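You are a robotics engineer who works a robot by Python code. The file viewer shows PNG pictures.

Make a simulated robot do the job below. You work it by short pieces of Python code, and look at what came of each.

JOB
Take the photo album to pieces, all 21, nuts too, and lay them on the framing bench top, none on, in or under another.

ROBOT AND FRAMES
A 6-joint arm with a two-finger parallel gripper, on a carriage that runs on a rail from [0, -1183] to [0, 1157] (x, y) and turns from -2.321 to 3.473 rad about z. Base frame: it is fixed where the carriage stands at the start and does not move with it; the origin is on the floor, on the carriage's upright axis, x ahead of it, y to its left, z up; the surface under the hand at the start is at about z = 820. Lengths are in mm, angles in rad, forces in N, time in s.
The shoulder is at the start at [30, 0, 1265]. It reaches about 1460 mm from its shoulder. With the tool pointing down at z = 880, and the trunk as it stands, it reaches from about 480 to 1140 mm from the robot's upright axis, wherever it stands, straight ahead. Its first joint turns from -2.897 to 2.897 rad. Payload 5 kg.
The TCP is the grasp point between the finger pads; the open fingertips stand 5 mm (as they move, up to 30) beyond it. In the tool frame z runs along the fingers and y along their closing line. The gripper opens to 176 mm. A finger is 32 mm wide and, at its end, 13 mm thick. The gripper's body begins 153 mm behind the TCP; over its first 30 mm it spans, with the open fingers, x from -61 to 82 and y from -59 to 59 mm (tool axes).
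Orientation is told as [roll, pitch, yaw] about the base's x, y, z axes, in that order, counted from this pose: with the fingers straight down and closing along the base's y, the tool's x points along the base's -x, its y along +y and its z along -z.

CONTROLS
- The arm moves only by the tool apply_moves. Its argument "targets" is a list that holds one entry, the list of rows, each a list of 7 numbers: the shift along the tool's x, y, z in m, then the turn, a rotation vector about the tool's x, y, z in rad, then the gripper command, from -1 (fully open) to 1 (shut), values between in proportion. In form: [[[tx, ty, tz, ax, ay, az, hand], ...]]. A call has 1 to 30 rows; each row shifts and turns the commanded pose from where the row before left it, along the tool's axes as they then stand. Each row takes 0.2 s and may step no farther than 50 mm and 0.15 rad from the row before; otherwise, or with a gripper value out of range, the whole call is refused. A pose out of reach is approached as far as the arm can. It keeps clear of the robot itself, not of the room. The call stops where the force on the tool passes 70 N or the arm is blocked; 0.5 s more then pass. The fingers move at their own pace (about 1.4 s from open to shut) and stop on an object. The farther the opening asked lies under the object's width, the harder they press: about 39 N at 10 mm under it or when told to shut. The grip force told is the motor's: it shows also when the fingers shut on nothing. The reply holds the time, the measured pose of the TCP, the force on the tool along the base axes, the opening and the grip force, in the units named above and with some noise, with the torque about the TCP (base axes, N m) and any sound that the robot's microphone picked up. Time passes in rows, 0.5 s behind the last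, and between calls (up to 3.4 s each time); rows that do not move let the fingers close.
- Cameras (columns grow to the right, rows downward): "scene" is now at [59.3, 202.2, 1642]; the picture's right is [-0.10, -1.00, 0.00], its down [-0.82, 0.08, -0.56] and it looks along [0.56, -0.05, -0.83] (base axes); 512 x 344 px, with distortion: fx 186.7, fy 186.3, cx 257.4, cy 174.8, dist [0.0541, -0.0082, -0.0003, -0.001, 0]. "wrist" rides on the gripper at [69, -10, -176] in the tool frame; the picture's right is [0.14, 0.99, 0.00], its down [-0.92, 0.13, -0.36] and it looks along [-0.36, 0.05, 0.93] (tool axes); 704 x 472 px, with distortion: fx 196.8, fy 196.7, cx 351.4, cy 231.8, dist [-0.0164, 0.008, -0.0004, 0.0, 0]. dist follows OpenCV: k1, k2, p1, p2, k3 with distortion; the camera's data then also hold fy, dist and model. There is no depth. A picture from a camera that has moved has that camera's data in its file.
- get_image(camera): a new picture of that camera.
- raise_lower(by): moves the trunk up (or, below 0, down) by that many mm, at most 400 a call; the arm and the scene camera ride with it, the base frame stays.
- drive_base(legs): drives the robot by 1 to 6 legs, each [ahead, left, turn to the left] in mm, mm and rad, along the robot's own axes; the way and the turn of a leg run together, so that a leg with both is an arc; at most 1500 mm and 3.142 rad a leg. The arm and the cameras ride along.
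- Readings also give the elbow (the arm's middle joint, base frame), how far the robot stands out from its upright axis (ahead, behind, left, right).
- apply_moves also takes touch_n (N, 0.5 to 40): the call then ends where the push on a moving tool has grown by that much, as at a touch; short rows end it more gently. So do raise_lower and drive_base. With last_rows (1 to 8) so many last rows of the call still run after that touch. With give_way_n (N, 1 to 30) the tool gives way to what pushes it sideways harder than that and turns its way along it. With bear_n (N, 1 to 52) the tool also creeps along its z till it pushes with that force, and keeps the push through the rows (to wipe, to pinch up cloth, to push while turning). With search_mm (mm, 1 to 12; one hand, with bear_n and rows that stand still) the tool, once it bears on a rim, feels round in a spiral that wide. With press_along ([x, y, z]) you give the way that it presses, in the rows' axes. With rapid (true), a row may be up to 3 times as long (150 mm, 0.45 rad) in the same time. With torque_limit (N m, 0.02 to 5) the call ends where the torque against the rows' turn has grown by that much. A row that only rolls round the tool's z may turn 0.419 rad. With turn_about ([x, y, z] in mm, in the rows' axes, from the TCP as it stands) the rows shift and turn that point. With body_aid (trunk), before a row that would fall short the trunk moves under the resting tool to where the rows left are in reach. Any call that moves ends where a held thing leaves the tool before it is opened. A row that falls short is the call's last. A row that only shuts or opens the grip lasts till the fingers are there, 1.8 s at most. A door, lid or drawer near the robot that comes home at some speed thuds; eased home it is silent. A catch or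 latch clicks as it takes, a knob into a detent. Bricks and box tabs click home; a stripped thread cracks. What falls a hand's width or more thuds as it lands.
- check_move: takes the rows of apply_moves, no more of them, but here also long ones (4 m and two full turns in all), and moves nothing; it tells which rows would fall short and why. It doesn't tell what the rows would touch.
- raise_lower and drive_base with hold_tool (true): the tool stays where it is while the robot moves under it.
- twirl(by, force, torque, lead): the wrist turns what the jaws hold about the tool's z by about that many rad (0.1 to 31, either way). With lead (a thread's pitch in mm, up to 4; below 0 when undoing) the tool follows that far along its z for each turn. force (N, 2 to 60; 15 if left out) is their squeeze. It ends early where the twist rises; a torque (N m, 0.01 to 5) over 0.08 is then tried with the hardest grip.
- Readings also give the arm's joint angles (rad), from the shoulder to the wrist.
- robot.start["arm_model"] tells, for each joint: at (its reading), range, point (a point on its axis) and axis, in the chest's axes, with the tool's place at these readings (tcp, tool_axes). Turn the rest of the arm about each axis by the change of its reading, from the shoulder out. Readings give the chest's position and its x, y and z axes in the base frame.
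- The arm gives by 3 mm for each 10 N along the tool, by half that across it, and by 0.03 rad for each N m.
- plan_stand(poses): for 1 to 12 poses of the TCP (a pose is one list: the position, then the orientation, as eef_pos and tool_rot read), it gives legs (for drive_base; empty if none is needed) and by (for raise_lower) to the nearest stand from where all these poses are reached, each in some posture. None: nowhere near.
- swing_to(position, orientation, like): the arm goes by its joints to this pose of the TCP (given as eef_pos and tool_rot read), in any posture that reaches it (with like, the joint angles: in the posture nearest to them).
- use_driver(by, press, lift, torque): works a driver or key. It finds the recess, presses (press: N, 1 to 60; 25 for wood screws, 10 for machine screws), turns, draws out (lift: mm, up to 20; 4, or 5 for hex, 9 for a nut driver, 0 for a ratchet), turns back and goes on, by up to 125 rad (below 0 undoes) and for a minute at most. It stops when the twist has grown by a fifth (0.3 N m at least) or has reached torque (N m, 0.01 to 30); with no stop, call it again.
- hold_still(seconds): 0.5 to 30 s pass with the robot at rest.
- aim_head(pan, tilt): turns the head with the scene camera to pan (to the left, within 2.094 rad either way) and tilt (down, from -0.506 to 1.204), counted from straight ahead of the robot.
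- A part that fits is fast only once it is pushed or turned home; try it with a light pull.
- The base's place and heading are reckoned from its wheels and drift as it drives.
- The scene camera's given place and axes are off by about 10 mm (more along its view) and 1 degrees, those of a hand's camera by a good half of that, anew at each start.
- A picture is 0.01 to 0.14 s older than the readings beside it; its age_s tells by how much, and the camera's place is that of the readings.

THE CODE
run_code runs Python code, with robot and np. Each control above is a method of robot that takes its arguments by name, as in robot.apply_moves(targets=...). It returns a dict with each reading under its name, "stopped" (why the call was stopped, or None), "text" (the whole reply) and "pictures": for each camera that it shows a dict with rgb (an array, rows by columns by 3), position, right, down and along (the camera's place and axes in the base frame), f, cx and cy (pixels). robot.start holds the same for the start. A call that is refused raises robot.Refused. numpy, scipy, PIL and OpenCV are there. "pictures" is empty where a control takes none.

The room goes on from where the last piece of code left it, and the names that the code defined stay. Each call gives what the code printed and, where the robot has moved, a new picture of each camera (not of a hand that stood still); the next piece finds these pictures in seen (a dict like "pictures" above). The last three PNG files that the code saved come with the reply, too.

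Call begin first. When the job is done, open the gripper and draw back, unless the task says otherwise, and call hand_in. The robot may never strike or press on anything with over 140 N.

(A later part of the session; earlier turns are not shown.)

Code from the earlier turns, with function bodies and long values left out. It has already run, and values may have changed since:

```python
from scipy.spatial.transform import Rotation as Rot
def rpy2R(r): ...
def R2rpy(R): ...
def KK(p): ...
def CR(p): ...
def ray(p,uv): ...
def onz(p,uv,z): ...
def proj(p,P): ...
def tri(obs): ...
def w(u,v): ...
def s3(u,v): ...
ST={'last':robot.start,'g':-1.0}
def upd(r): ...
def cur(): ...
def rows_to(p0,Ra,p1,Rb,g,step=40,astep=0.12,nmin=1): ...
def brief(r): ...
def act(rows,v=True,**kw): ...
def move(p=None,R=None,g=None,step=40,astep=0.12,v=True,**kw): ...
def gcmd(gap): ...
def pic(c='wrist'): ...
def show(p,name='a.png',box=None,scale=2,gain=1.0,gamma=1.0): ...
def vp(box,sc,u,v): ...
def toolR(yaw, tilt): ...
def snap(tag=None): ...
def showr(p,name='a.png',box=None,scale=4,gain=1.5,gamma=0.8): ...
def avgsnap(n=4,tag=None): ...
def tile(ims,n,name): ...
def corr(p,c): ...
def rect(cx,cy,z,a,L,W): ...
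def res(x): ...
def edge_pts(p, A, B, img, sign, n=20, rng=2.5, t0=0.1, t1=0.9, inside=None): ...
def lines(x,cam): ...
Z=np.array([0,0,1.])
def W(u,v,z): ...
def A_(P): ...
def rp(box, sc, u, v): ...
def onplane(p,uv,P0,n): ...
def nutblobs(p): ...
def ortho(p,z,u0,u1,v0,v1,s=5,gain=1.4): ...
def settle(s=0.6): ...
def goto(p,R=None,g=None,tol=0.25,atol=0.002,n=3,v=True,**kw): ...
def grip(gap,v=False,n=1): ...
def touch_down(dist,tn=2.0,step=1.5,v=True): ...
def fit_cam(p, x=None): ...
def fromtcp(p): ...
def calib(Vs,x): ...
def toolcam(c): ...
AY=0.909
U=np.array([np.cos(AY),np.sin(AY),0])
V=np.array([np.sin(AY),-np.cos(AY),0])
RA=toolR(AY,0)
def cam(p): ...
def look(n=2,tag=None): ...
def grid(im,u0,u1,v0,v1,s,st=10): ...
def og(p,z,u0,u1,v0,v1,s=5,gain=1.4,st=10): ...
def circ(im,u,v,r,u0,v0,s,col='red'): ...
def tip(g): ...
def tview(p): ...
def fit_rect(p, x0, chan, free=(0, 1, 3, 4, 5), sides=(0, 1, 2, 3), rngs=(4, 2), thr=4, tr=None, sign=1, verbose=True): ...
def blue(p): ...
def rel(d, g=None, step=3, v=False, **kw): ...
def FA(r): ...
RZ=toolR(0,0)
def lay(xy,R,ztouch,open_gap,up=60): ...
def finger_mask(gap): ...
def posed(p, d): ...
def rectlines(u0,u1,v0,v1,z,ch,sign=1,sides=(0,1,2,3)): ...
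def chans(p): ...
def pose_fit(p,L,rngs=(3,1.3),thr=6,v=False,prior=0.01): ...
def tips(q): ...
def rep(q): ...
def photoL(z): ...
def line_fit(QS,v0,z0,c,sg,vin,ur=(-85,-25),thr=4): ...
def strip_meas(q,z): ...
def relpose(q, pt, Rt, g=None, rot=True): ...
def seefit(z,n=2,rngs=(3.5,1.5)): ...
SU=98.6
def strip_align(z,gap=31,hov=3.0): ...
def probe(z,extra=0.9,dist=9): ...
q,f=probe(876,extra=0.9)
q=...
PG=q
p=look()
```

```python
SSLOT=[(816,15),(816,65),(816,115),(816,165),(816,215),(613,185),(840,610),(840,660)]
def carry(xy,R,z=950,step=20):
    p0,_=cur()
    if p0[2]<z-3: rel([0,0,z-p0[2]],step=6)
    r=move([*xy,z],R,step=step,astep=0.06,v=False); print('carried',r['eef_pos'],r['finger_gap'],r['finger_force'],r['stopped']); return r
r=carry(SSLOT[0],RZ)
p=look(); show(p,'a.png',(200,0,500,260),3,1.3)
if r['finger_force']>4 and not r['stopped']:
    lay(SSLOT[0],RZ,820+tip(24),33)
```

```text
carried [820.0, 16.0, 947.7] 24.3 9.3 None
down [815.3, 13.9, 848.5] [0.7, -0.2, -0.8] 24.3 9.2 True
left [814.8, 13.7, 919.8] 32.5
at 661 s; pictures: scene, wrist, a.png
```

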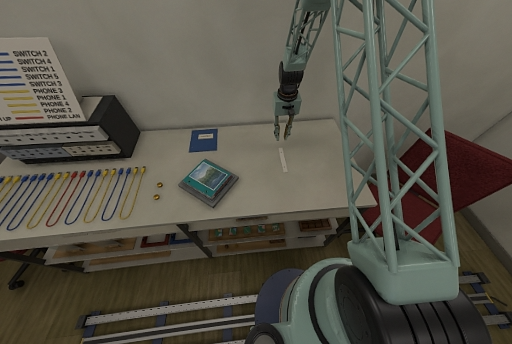

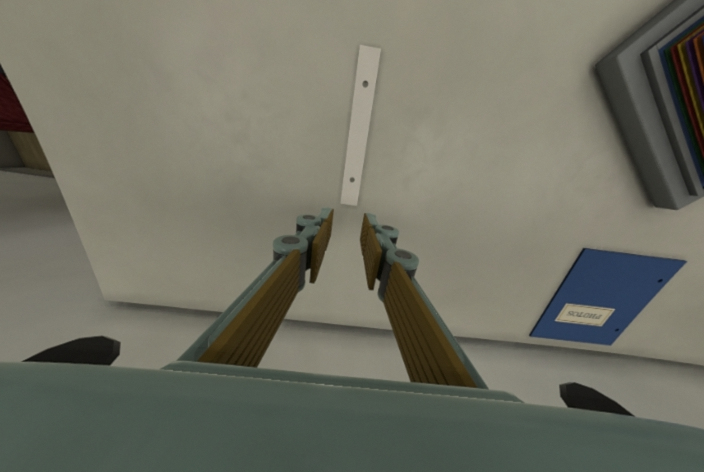

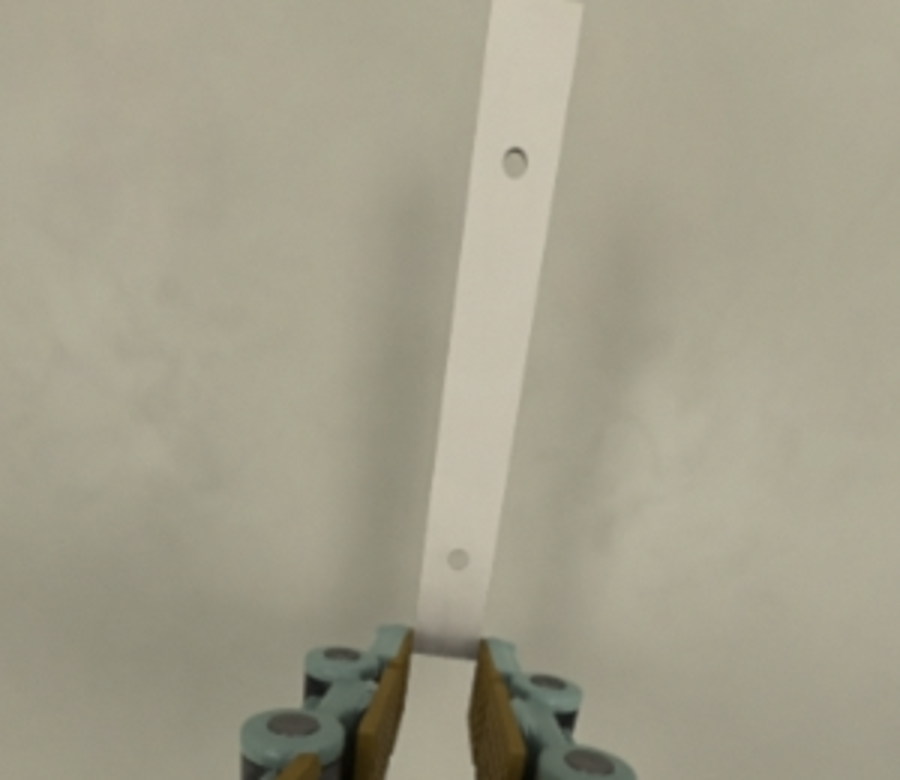

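```python
def leaf_align(z,gap=117,hov=3.0,vc=9.5):
    tgt=W(0,vc,z+tip(gap)+hov)
    for i in range(4):
        q=seefit(z); e=A_(q['tcp'])-A_(tgt); er=Rot.from_matrix(q['R']@RA.T).as_rotvec()@np.c_[U,V,Z]
        print('leaf err',e,er.round(4).tolist(),'rms %.2f'%q['rms'],q['n'],'d',q['d'][:3])
        if q['rms']>0.35: return q,False
        if abs(e[0])<1.5 and abs(e[1])<0.6 and abs(er[2])<0.006 and abs(er[0])<0.004 and abs(er[1])<0.008: return q,True
        relpose(q,tgt,RA)
    return q,False
move(W(0,9.5,945),RA,g=gcmd(117),v=False)
goto(W(0,9.5,876+tip(117)+8),RA,n=0)
q,ok=leaf_align(876); print(ok); og(q,876,-110,110,-100,100,4).save('a.png')
q,f=probe(876,extra=0.0); rep(q); print(f)
```

```text
t 665.7 pos [610.1, 414.6, 907.5] rot [0.01, -0.006, 0.911] F [-0.2, 0.6, 0.4] T [-0.01, 0.03, -0.01] gap 116.3 ff 0.0 stop None
leaf err [-0.52  2.36  5.17] [0.0038, 0.0044, -0.0137] rms 0.08 [36, 53, 36, 39] d [ 0.54 -1.2  -0.5 ]
leaf err [-0.78  0.08  0.52] [0.0037, 0.0036, -0.0046] rms 0.09 [36, 53, 36, 46] d [ 2.98 -0.41 -0.85]
True
tcp [ -0.51   9.5  897.8 ] rot(U,V,Z) [-0.0005, -0.0039, -0.0051] tips [[-48.63, 874.71], [67.66, 874.77]] rms 0.09 [36, 51, 36, 39] d [ 2.08 -1.45 -0.6 ]
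[-0.02 -0.12  0.51]
at 671 s; pictures: scene, wrist, a.png
```

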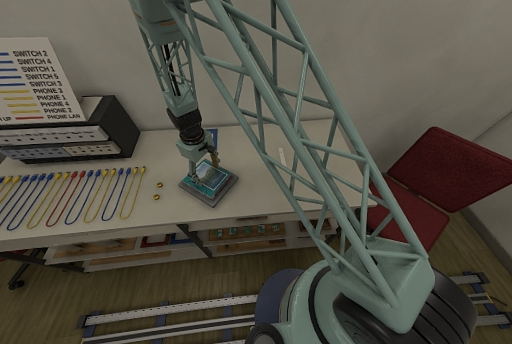

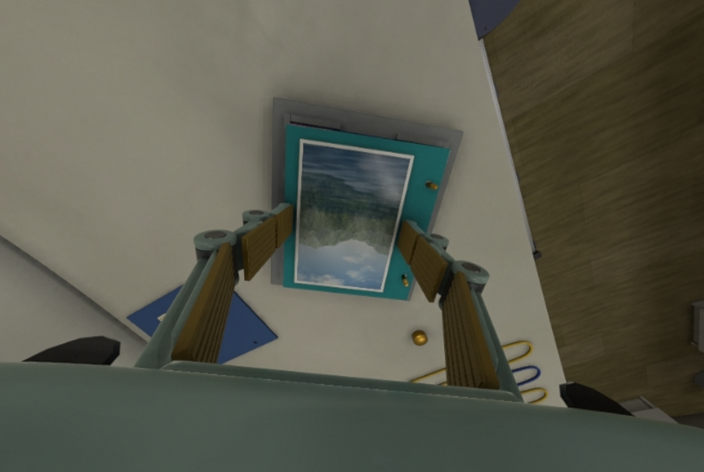

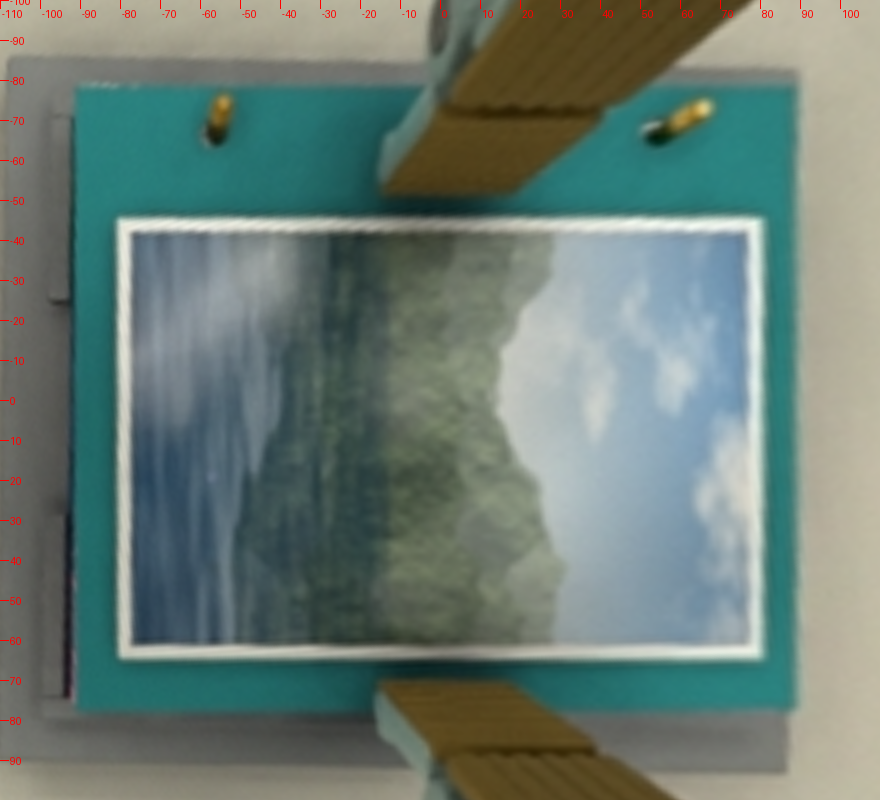

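```python
for g in (112.5,109,105.8):
    grip(g); r=settle(); print(g,r['eef_pos'],r['finger_gap'],r['finger_force'],FA(r),r['wrist_torque'])
    if r['finger_force']>7: break
PG=look()
if r['finger_force']>5:
  for d in (4,6):
    r=rel([0,0,d],step=1,touch_n=5); s=r['stopped']; r=settle(); print(A_(r['eef_pos']),r['finger_gap'],r['finger_force'],FA(r),r['wrist_torque'],s)
    if s or r['finger_force']<4: break
p=look(); tile([show(PG,'a.png',(250,80,480,320),4,1.5),show(p,'a.png',(250,80,480,320),4,1.5)],2,'a.png')
```

```text
112.5 [606.7, 416.1, 898.9] 112.7 0.6 [-0.52  0.33  1.89] [-0.05, -0.1, -0.01]
109 [608.0, 415.8, 899.2] 108.9 1.2 [-1.03  0.76  4.67] [-0.14, -0.13, 0.01]
105.8 [606.7, 416.7, 899.4] 107.6 6.3 [-0.42  0.18  3.4 ] [-0.07, -0.02, -0.01]
[ -0.41   8.43 902.2 ] 107.6 6.4 [ 0.09  0.31 -0.84] [-0.02, -0.01, 0.0] None
[  1.09   8.4  907.6 ] 107.6 5.8 [-0.14  0.16 -0.46] [0.02, -0.01, -0.02] None
at 680 s; pictures: scene, wrist, a.png
```

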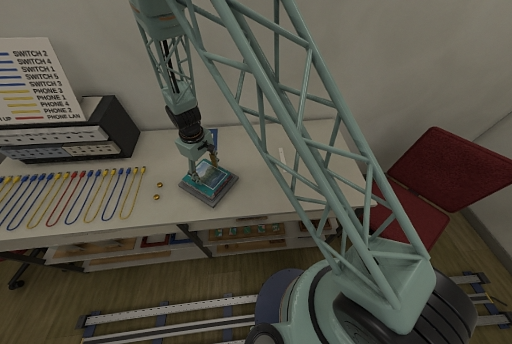

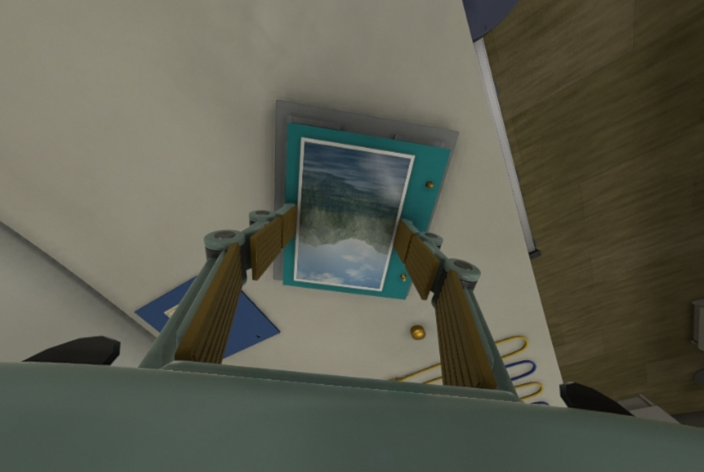

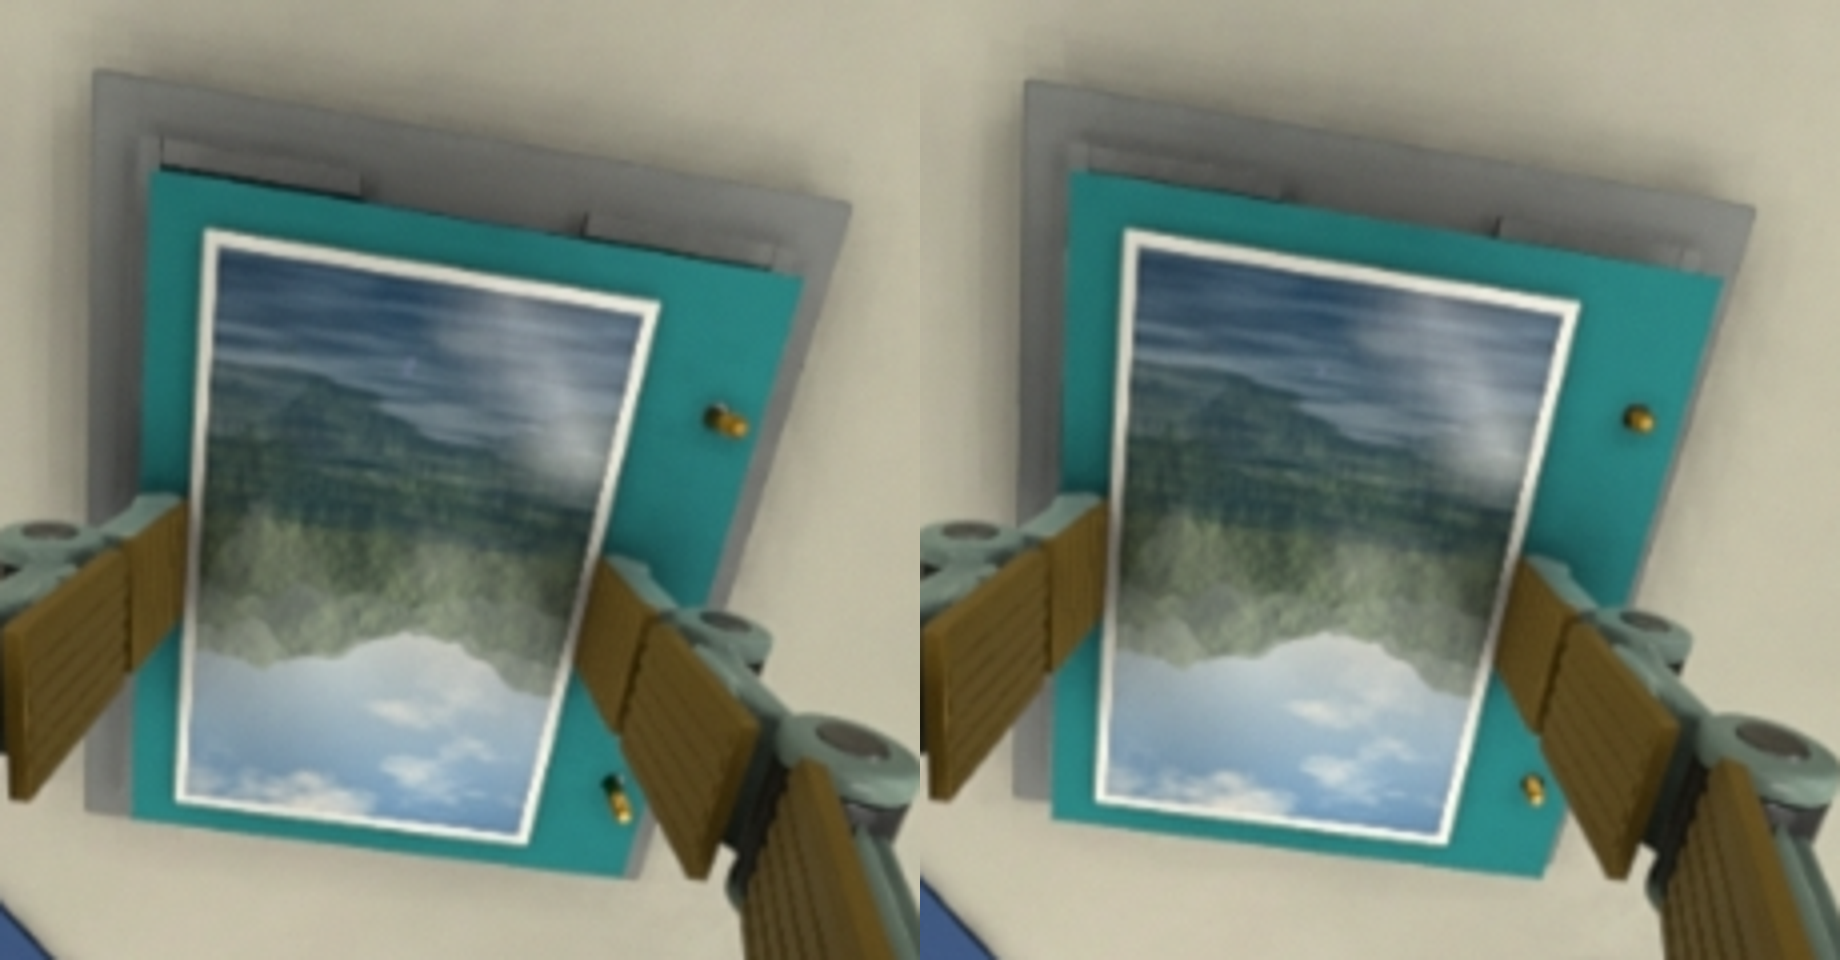

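```python
LSLOT=[(922,-286),(718,-286),(514,-286),(922,-106),(718,-106),(514,-106),(922,74),(514,74)]
r=rel([0,0,14],step=1.5,touch_n=5); print(r['stopped'],r['finger_force'])
r=carry(LSLOT[0],RZ,z=940)
p=look(); show(p,'a.png',None,2,1.3)
if r['finger_force']>3 and not r['stopped']:
    lay(LSLOT[0],RZ,821.5+tip(107.6),118)
```

```text
None 6.9
carried [923.8, -285.8, 937.7] 107.6 6.0 None
down [922.2, -286.2, 846.4] [0.6, 0.0, 0.2] 107.6 6.5 True
left [922.8, -284.7, 919.1] 117.5
at 701 s; pictures: scene, wrist, a.png
```

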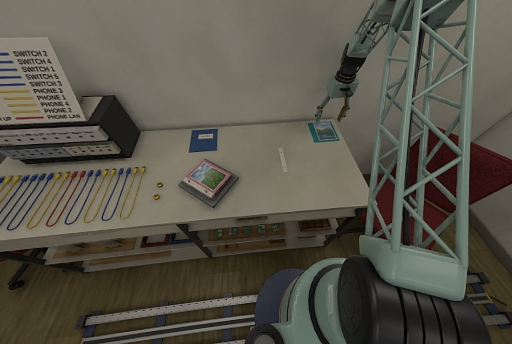

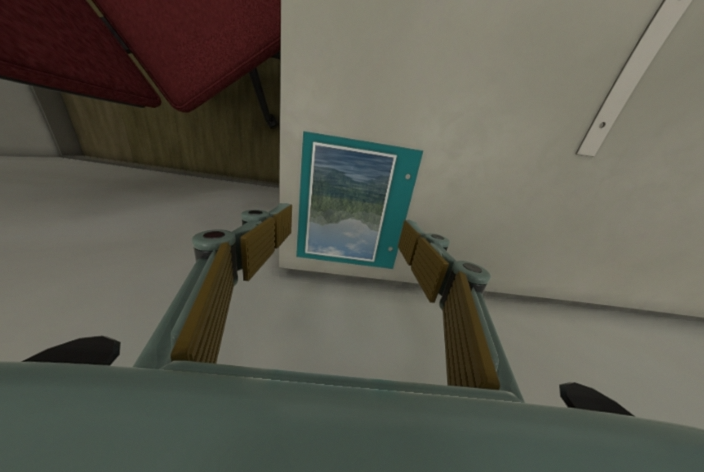

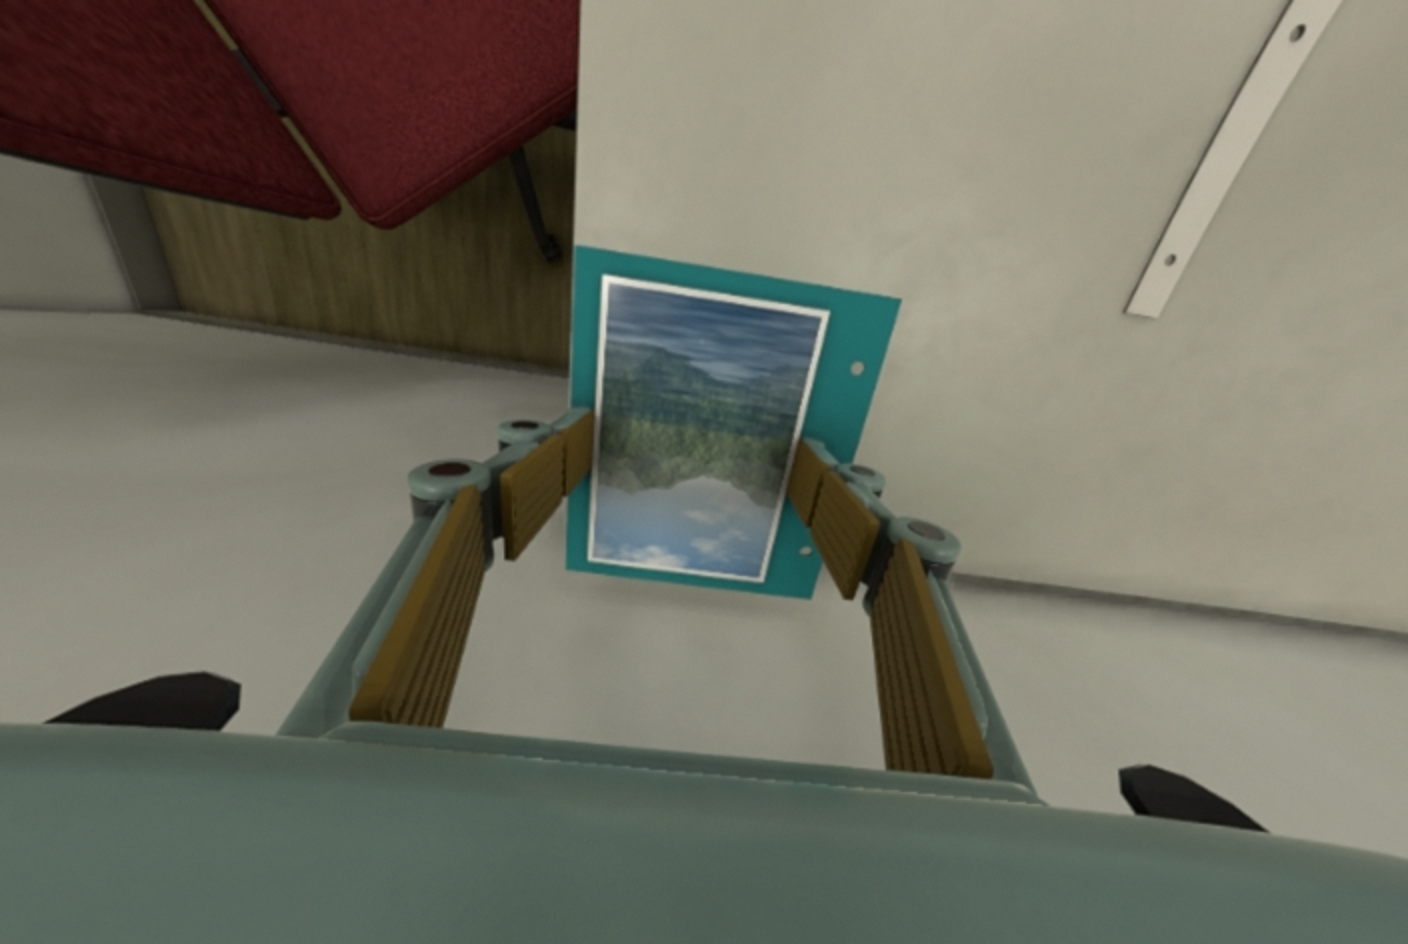

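```python
SSLOT[5]=(613,195)
def survey(z):
    move(W(30,0,950),RA,g=gcmd(120),v=False); move(W(30,0,z+55),RA,v=False)
    p=look(3); x=fit_rect(p,[0,9.5,z,0,161.6,110.4],chans(p)['min'],rngs=(3,1.3))
    q=pose_fit(p,photoL(z),rngs=(3.5,1.5)); rep(q); return q
q=survey(872); og(q,872,-125,125,-110,110,4).save('a.png')
```

```text
rect [-1.242, 9.431, 872.0, 0.002, 161.981, 110.748] rms 0.08 [(0, 21), (1, 21), (2, 21), (3, 21)]
tcp [ 29.27   1.1  928.61] rot(U,V,Z) [-0.0001, 0.0093, 0.0017] tips [[-58.7, 906.2], [60.9, 906.22]] rms 0.08 [36, 53, 36, 53] d [ 0.76  1.32 -0.69]
at 707 s; pictures: scene, wrist, a.png
```

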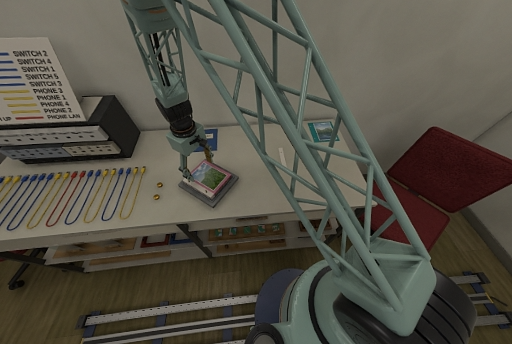

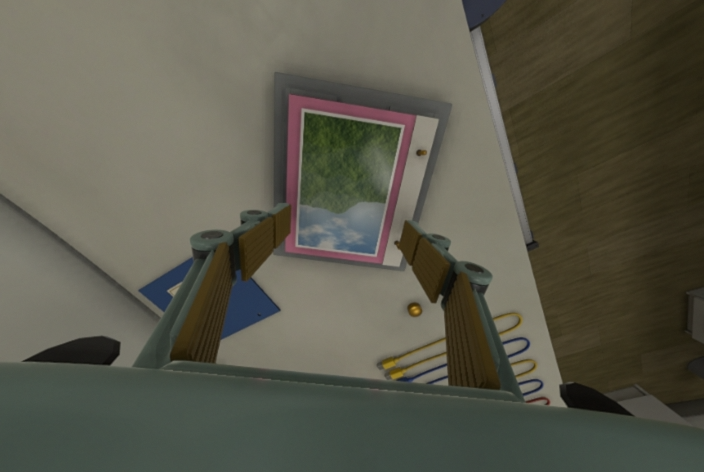

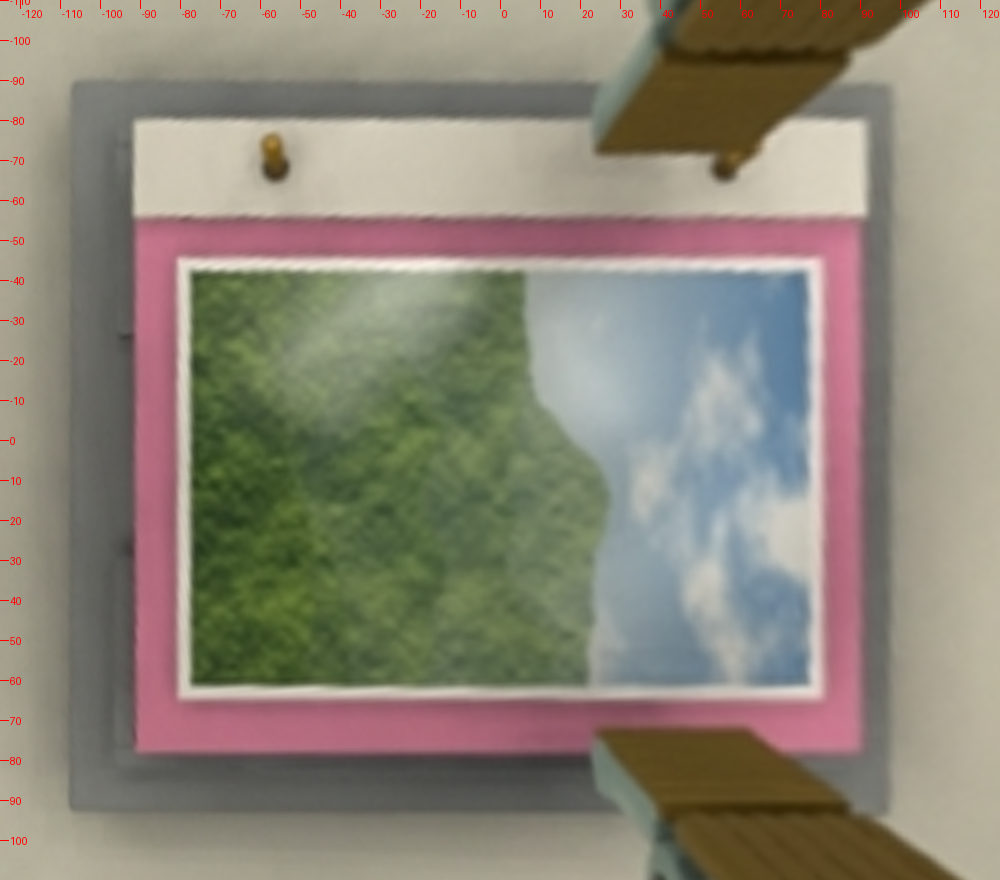

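```python
_fm=finger_mask
def finger_mask(gap):
    m=_fm(gap); m[:5]=1; return m
def lift_off(z,gap_ok,minf):
    tot=0; need=899-(z-2.5)
    while tot<need:
        d=4 if tot==0 else min(12,need-tot+0.1)
        r=rel([0,0,d],step=1.0 if tot==0 else 1.5,touch_n=4); s=r['stopped']; r=settle(); tot+=d
        print(' lift',round(tot),A_(r['eef_pos']),r['finger_gap'],r['finger_force'],FA(r),s)
        if s or r['finger_force']<minf or not gap_ok[0]<r['finger_gap']<gap_ok[1]: return False
    return True
def pick_strip(z):
    move(W(SU,-67.7,940),RA,g=gcmd(31),v=False)
    goto(W(SU,-67.7,z+tip(31)+6),RA,n=0,v=False,step=10)
    q,ok=strip_align(z)
    if not ok: print('not aligned'); return False
    q,f=probe(z,extra=0.9); rep(q); print(f)
    if tips(q)[1,2]>z-0.2 or f[2]<1.0:
        print('tip high or no touch'); return False
    for g in (27,23.8,20.6):
        grip(g); r=settle(); print(g,r['finger_gap'],r['finger_force'],FA(r))
        if r['finger_force']>6: break
    if r['finger_force']<5: return False
    global PG; PG=look(1)
    return lift_off(z,(22.5,26),4)
def cmpshow(box): 
    p=look(); tile([show(PG,'a.png',box,3,1.5),show(p,'a.png',box,3,1.5)],2,'a.png')
ok=pick_strip(872); print(ok); cmpshow((190,0,450,260))
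```

```text
strip [0.0013, -68.1016] 24.6 err [-0.07  0.73  3.68] [0.0014, -0.0023, -0.0005] rms 0.08 [17, 52, 32, 53] dz 1.1
strip [0.0012, -68.1089] 24.61 err [ 0.62  0.21 -0.26] [0.0062, 0.0065, -0.0002] rms 0.09 [7, 50, 33, 53] dz -0.7
tcp [ 99.2  -67.55 900.44] rot(U,V,Z) [0.004, 0.0075, -0.0007] tips [[-83.07, 870.96], [-52.27, 870.84]] rms 0.08 [2, 49, 32, 53] d [-0.83  2.17  0.74]
[-0.07  0.17  2.84]
27 26.5 0.1 [0.39 0.81 2.37]
23.8 23.9 0.1 [-0.14 -0.21  2.96]
20.6 23.1 0.2 [-0.15  0.94  4.99]
False
at 720 s; pictures: scene, wrist, a.png
```

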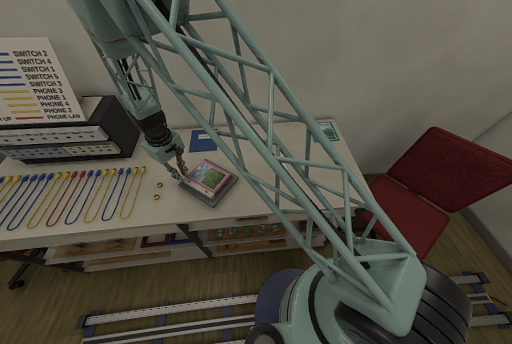

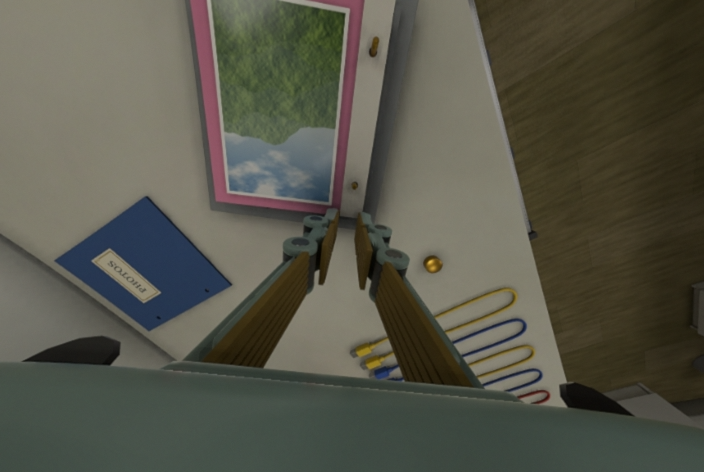

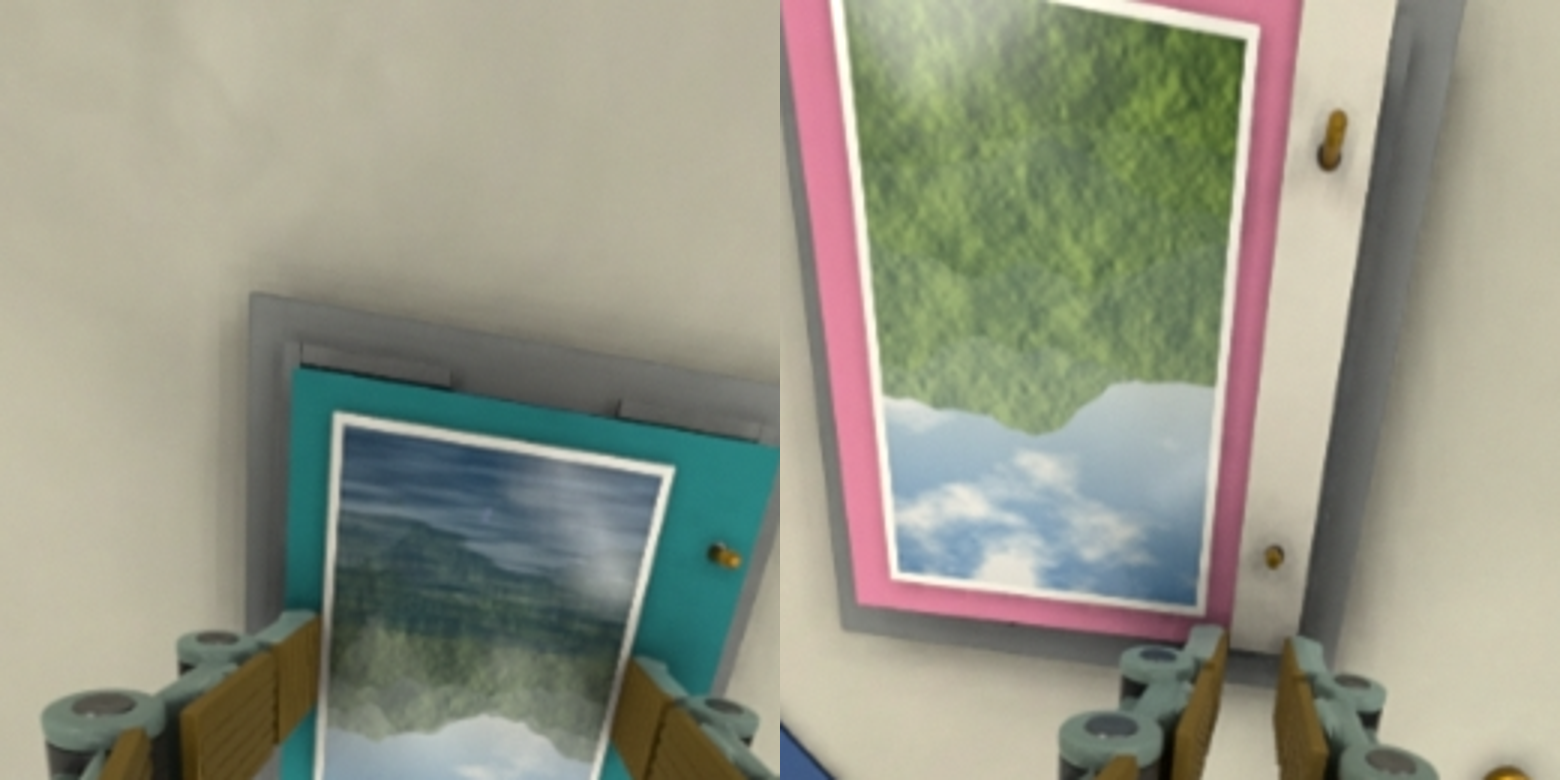

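```python
ROLL=-0.025; SU=98.0
def strip_align(z,gap=31,hov=3.0):
    ht=z+tip(gap)+hov
    for i in range(5):
        q=seefit(z); b,wd=strip_meas(q,z); tgt=W(SU,np.polyval(b,88)+ROLL*28.5,ht); Rt=Rot.from_rotvec(U*ROLL).as_matrix()@toolR(AY-b[0],0)
        e=A_(q['tcp'])-A_(tgt); er=Rot.from_matrix(q['R']@Rt.T).as_rotvec()@np.c_[U,V,Z]
        print('strip',b.round(4).tolist(),round(wd,2),'err',e,er.round(4).tolist(),'rms %.2f'%q['rms'],q['n'],'dz %.1f'%q['d'][2])
        if q['rms']>0.35: return q,False
        if abs(e[0])<0.5 and abs(e[1])<0.6 and abs(er[2])<0.005 and max(abs(er[:2]))<0.009: return q,True
        relpose(q,tgt,Rt)
    return q,abs(e[0])<0.9 and abs(e[1])<0.9 and abs(er[2])<0.008
def grab_strip(z,extra=1.5):
    q,ok=strip_align(z)
    if not ok: print('not aligned'); return False
    q,f=probe(z,extra=extra); rep(q); print(f)
    if tips(q)[1,2]>z-0.2 or f[2]<1.0:
        print('tip high or no touch'); return False
    for g in (28,24.9,21.6):
        grip(g); r=settle(1.0); print(g,r['finger_gap'],r['finger_force'],FA(r))
    if r['finger_force']<4: return False
    global PG; PG=look(1)
    return lift_off(z,(22.5,26),3)
rel([0,0,4]); grip(31)
ok=grab_strip(872); print(ok); cmpshow((190,0,450,260))
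```

```text
strip [0.0038, -68.2726] 24.61 err [ 1.4   2.95 -1.07] [0.0299, 0.0023, -0.0101] rms 0.09 [8, 51, 32, 53] dz 1.0
strip [0.0036, -68.2701] 24.63 err [-0.06 -0.63 -0.47] [-0.0015, 0.0046, -0.0042] rms 0.09 [13, 51, 30, 53] dz -0.6
strip [0.0044, -68.2686] 24.61 err [0.67 0.26 0.25] [-0.0018, 0.0019, 0.0044] rms 0.09 [13, 51, 32, 53] dz -0.4
strip [0.0043, -68.2762] 24.64 err [-0.82 -0.01  0.58] [0.0066, -0.001, -0.0042] rms 0.10 [18, 52, 26, 53] dz -0.1
strip [0.0042, -68.2686] 24.62 err [ 0.7   0.23 -0.61] [-0.006, -0.0045, 0.0045] rms 0.09 [14, 51, 32, 53] dz 0.4
tcp [ 96.99 -68.88 899.54] rot(U,V,Z) [-0.03, 0.0029, -0.005] tips [[-83.59, 869.53], [-52.4, 870.46]] rms 0.09 [10, 51, 26, 53] d [1.36 0.44 0.44]
[ 0.3  -0.39  4.57]
28 28.3 0.4 [0.21 0.45 2.91]
24.9 25.2 0.0 [-0.39  0.23  3.24]
21.6 23.9 5.7 [0.07 0.21 3.05]
 lift 4 [ 95.7  -69.98 901.6 ] 23.9 6.2 [ 0.08  0.12 -0.28] None
 lift 16 [ 96.12 -71.07 912.8 ] 23.9 6.2 [-0.13  0.48 -0.18] None
 lift 28 [ 96.77 -70.56 926.2 ] 23.9 6.2 [0.28 0.02 0.12] None
 lift 30 [ 96.04 -72.15 927.1 ] 23.9 5.6 [0.05 0.08 0.17] None
True
at 747 s; pictures: scene, wrist, a.png
```

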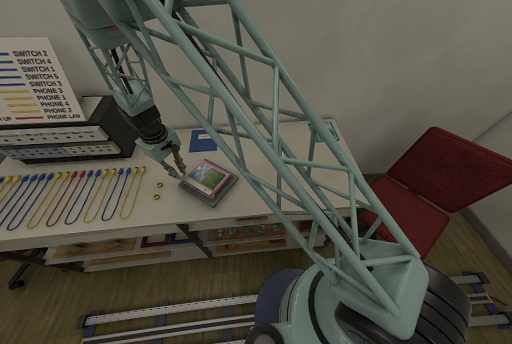

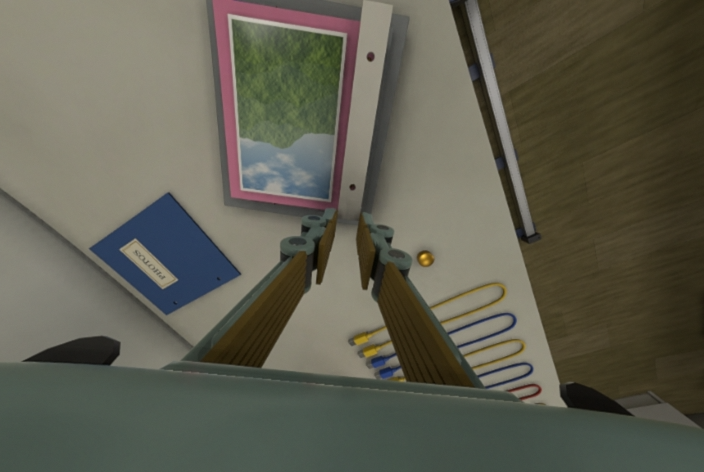

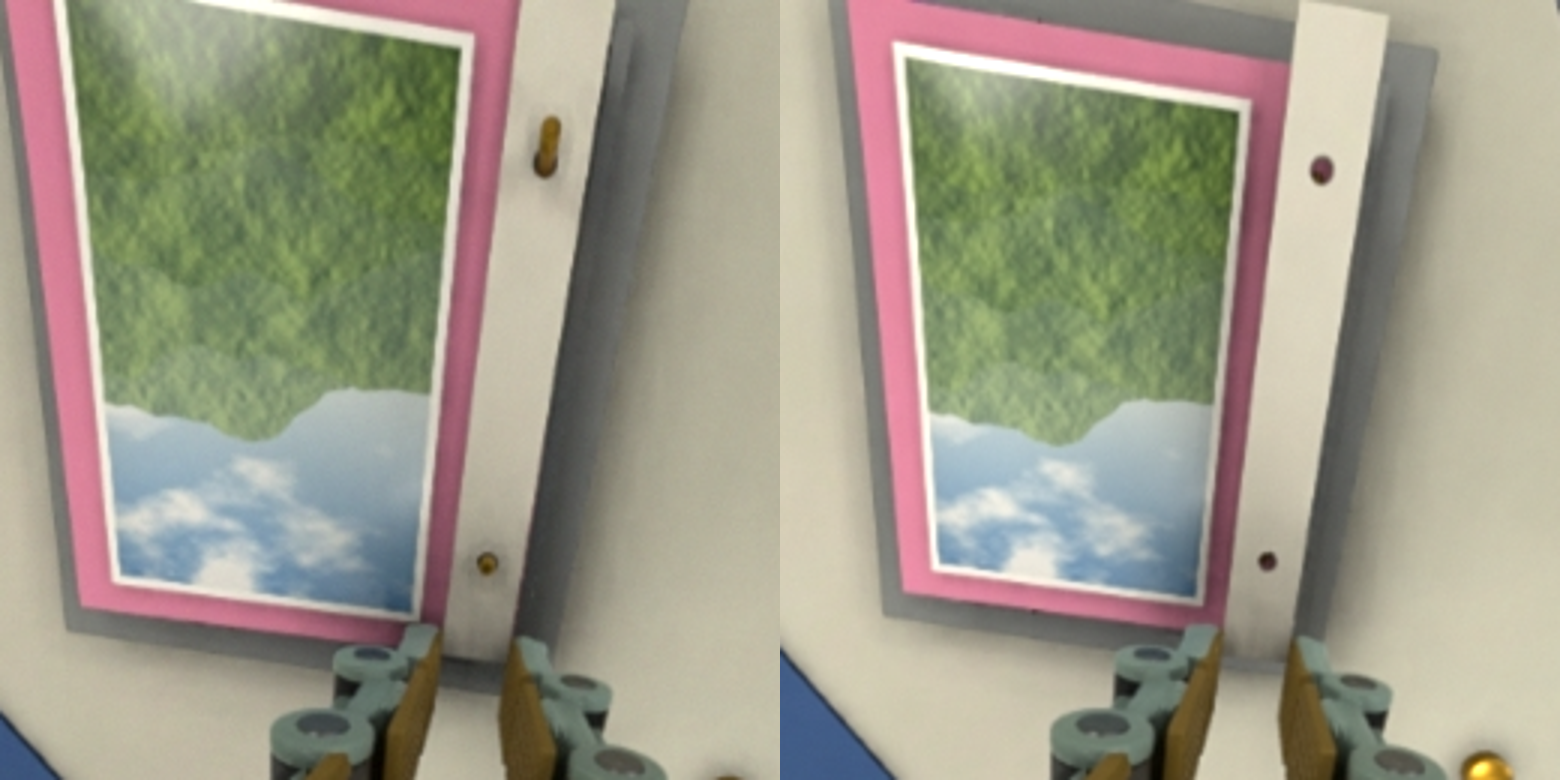

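```python
def relpose(q,pt,Rt,g=None,rot=True):
    pt=np.array(pt,float); d=pt-q['tcp']; d=np.where(abs(d)<1.5,d*0.6,d)
    rv=Rot.from_matrix(Rt@q['R'].T).as_rotvec(); rv=np.where(abs(rv)<0.012,rv*0.6,rv)
    g=ST['g']
    return act(rows_to(q['tcp'],q['R'],q['tcp']+d,Rot.from_rotvec(rv).as_matrix()@q['R'],g,step=5)+[[0,0,0,0,0,0,g]],v=False)
def put_strip(i):
    r=carry(SSLOT[i],RZ,z=945)
    p=look(1); im=show(p,'a.png',(250,0,450,260),2,1.3)
    if r['finger_force']>3 and not r['stopped']:
        lay(SSLOT[i],RZ,820+tip(24),33); p=look(1); tile([im,show(p,'a.png',(250,0,450,260),2,1.3)],2,'a.png'); return True
    return False
def pick_leaf(z):
    move(W(0,9.5,940),RA,g=gcmd(117),v=False)
    goto(W(0,9.5,z+tip(117)+6),RA,n=0,v=False,step=10)
    q,ok=leaf_align(z)
    if not ok: print('not aligned'); return False
    q,f=probe(z,extra=0.0); rep(q); print(f)
    if tips(q)[:,2].max()>z-0.5:
        print('tip high'); return False
    for g in (112,108.5,105.2):
        grip(g); r=settle(1.0); print(g,r['finger_gap'],r['finger_force'],FA(r))
    if r['finger_force']<4: return False
    global PG; PG=look(1)
    return lift_off(z,(106,110),3)
def put_leaf(i):
    r=carry(LSLOT[i],RZ,z=940)
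    if r['finger_force']>3 and not r['stopped']:
        lay(LSLOT[i],RZ,821.5+tip(107.6),118); return True
    return False
if put_strip(1):
    ok=pick_leaf(872); print(ok)
    p=look(); tile([show(PG,'b.png',(250,80,480,320),3,1.5),show(p,'b.png',(250,80,480,320),3,1.5)],2,'b.png')
```

```text
carried [818.8, 65.5, 944.3] 23.9 6.0 None
down [815.8, 65.5, 848.9] [-0.1, -0.2, -0.4] 23.9 6.0 True
left [816.0, 64.9, 918.2] 32.9
leaf err [-1.61  0.79  3.49] [0.0083, 0.0067, -0.0251] rms 0.07 [36, 53, 36, 53] d [ 1.13 -2.39 -0.09]
leaf err [ 0.71  0.1  -0.35] [0.0031, -0.0004, 0.0014] rms 0.07 [36, 53, 36, 50] d [-0.19 -2.14 -0.63]
tcp [  0.04  10.01 894.31] rot(U,V,Z) [0.0034, -0.0011, 0.0011] tips [[-48.61, 871.6], [68.49, 871.2]] rms 0.09 [36, 53, 36, 39] d [-0.88 -2.62  0.81]
[0.13 0.12 0.34]
tip high
False
at 773 s; pictures: scene, wrist, a.png, b.png
```

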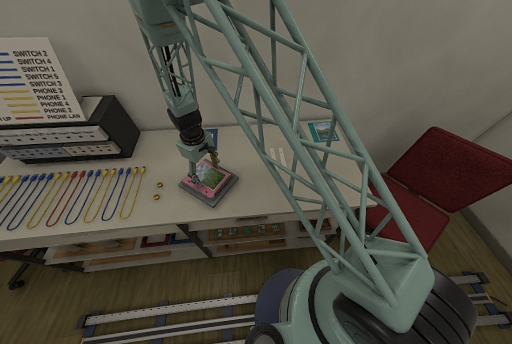

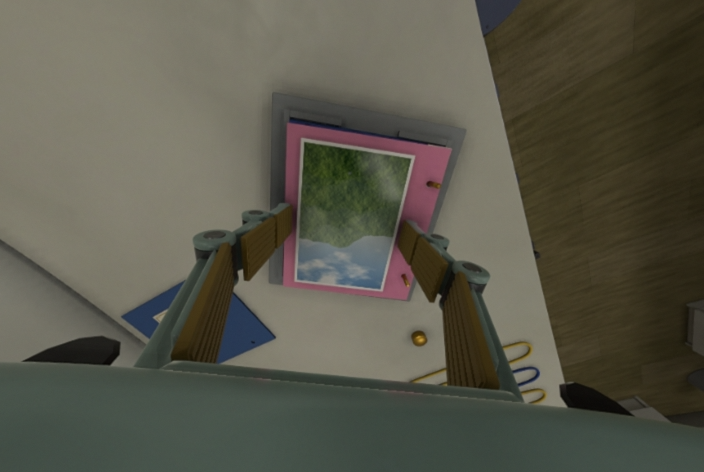

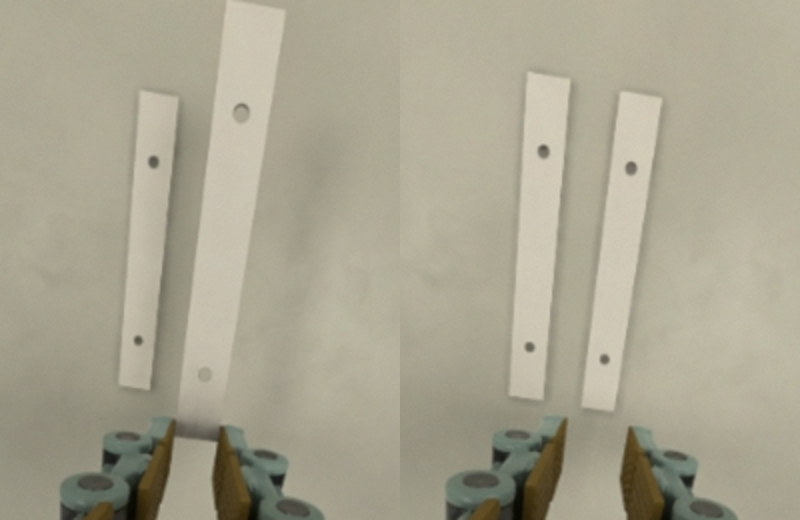

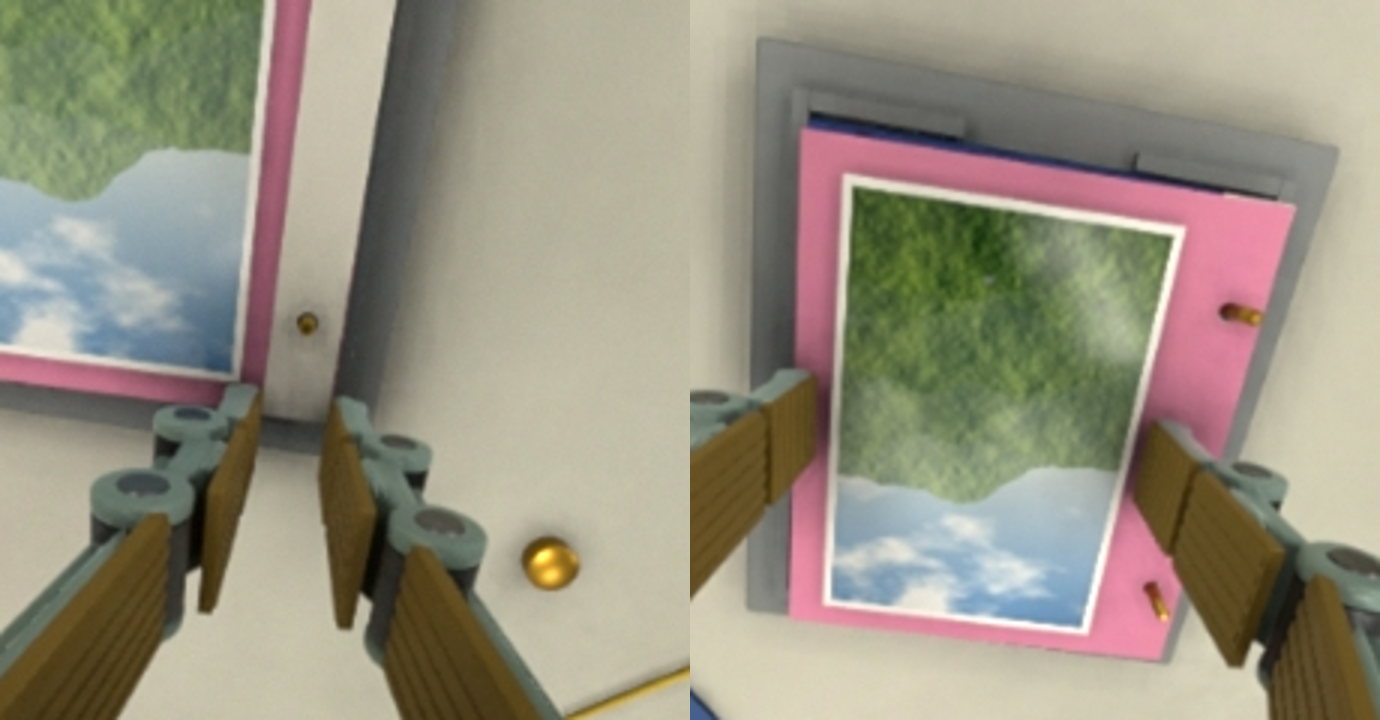

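```python
def close_leaf(z):
    for g in (112,108.5,105.2):
        grip(g); r=settle(1.0); print(g,r['finger_gap'],r['finger_force'],FA(r))
    if r['finger_force']<4: return False
    global PG; PG=look(1)
    return lift_off(z,(106,110),3)
def pick_leaf(z):
    move(W(0,9.5,940),RA,g=gcmd(117),v=False)
    goto(W(0,9.5,z+tip(117)+6),RA,n=0,v=False,step=10)
    q,ok=leaf_align(z)
    if not ok: print('not aligned'); return False
    q,f=probe(z,extra=0.0); rep(q); print(f)
    h=tips(q)[:,2].min()-(z-1.4)
    if h>0.3 and f[2]<1.5:
        rel([0,0,-min(h,2.0)]); q=seefit(z); rep(q); print(FA(ST['last']))
    if tips(q)[:,2].max()>z-0.4:
        print('tip high'); return False
    return close_leaf(z)
rel([0,0,-0.6]); q=seefit(872); rep(q); print(FA(ST['last']))
ok=close_leaf(872); print(ok)
p=look(); tile([show(PG,'b.png',(250,80,480,320),3,1.5),show(p,'b.png',(250,80,480,320),3,1.5)],2,'b.png')
if ok: put_leaf(1)
```

```text
tcp [  0.03   9.99 894.29] rot(U,V,Z) [0.0031, -0.0009, 0.0011] tips [[-48.63, 871.56], [68.47, 871.2]] rms 0.08 [36, 53, 36, 39] d [-0.9  -2.61  0.79]
[-0.17 -0.25  0.45]
112 112.3 0.7 [-0.21  0.29  2.77]
108.5 108.6 1.0 [-0.49 -0.61  4.44]
105.2 108.6 8.2 [0.14 0.55 4.14]
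 lift 4 [  2.54   7.65 898.7 ] 108.6 7.5 [-0.43 -0.01 -0.39] None
 lift 16 [  3.14   7.44 911.1 ] 108.6 7.5 [ 0.24 -0.28 -0.75] None
 lift 28 [  2.25   9.4  922.2 ] 108.6 7.6 [ 0.23 -0.22 -0.45] None
 lift 30 [  3.37   9.04 925.  ] 108.6 7.4 [-0.04 -0.05 -0.11] None
True
carried [719.9, -285.2, 941.1] 108.6 7.5 None
down [716.9, -284.6, 849.9] [0.7, -0.2, 1.5] 105.7 0.1 True
down [718.4, -284.7, 849.3] [0.6, -0.3, 0.2] 105.7 0.1 True
down [718.3, -284.7, 849.2] [0.5, 0.0, 1.1] 105.7 0.0 True
left [718.3, -286.3, 918.2] 117.7
at 809 s; pictures: scene, wrist, b.png
```

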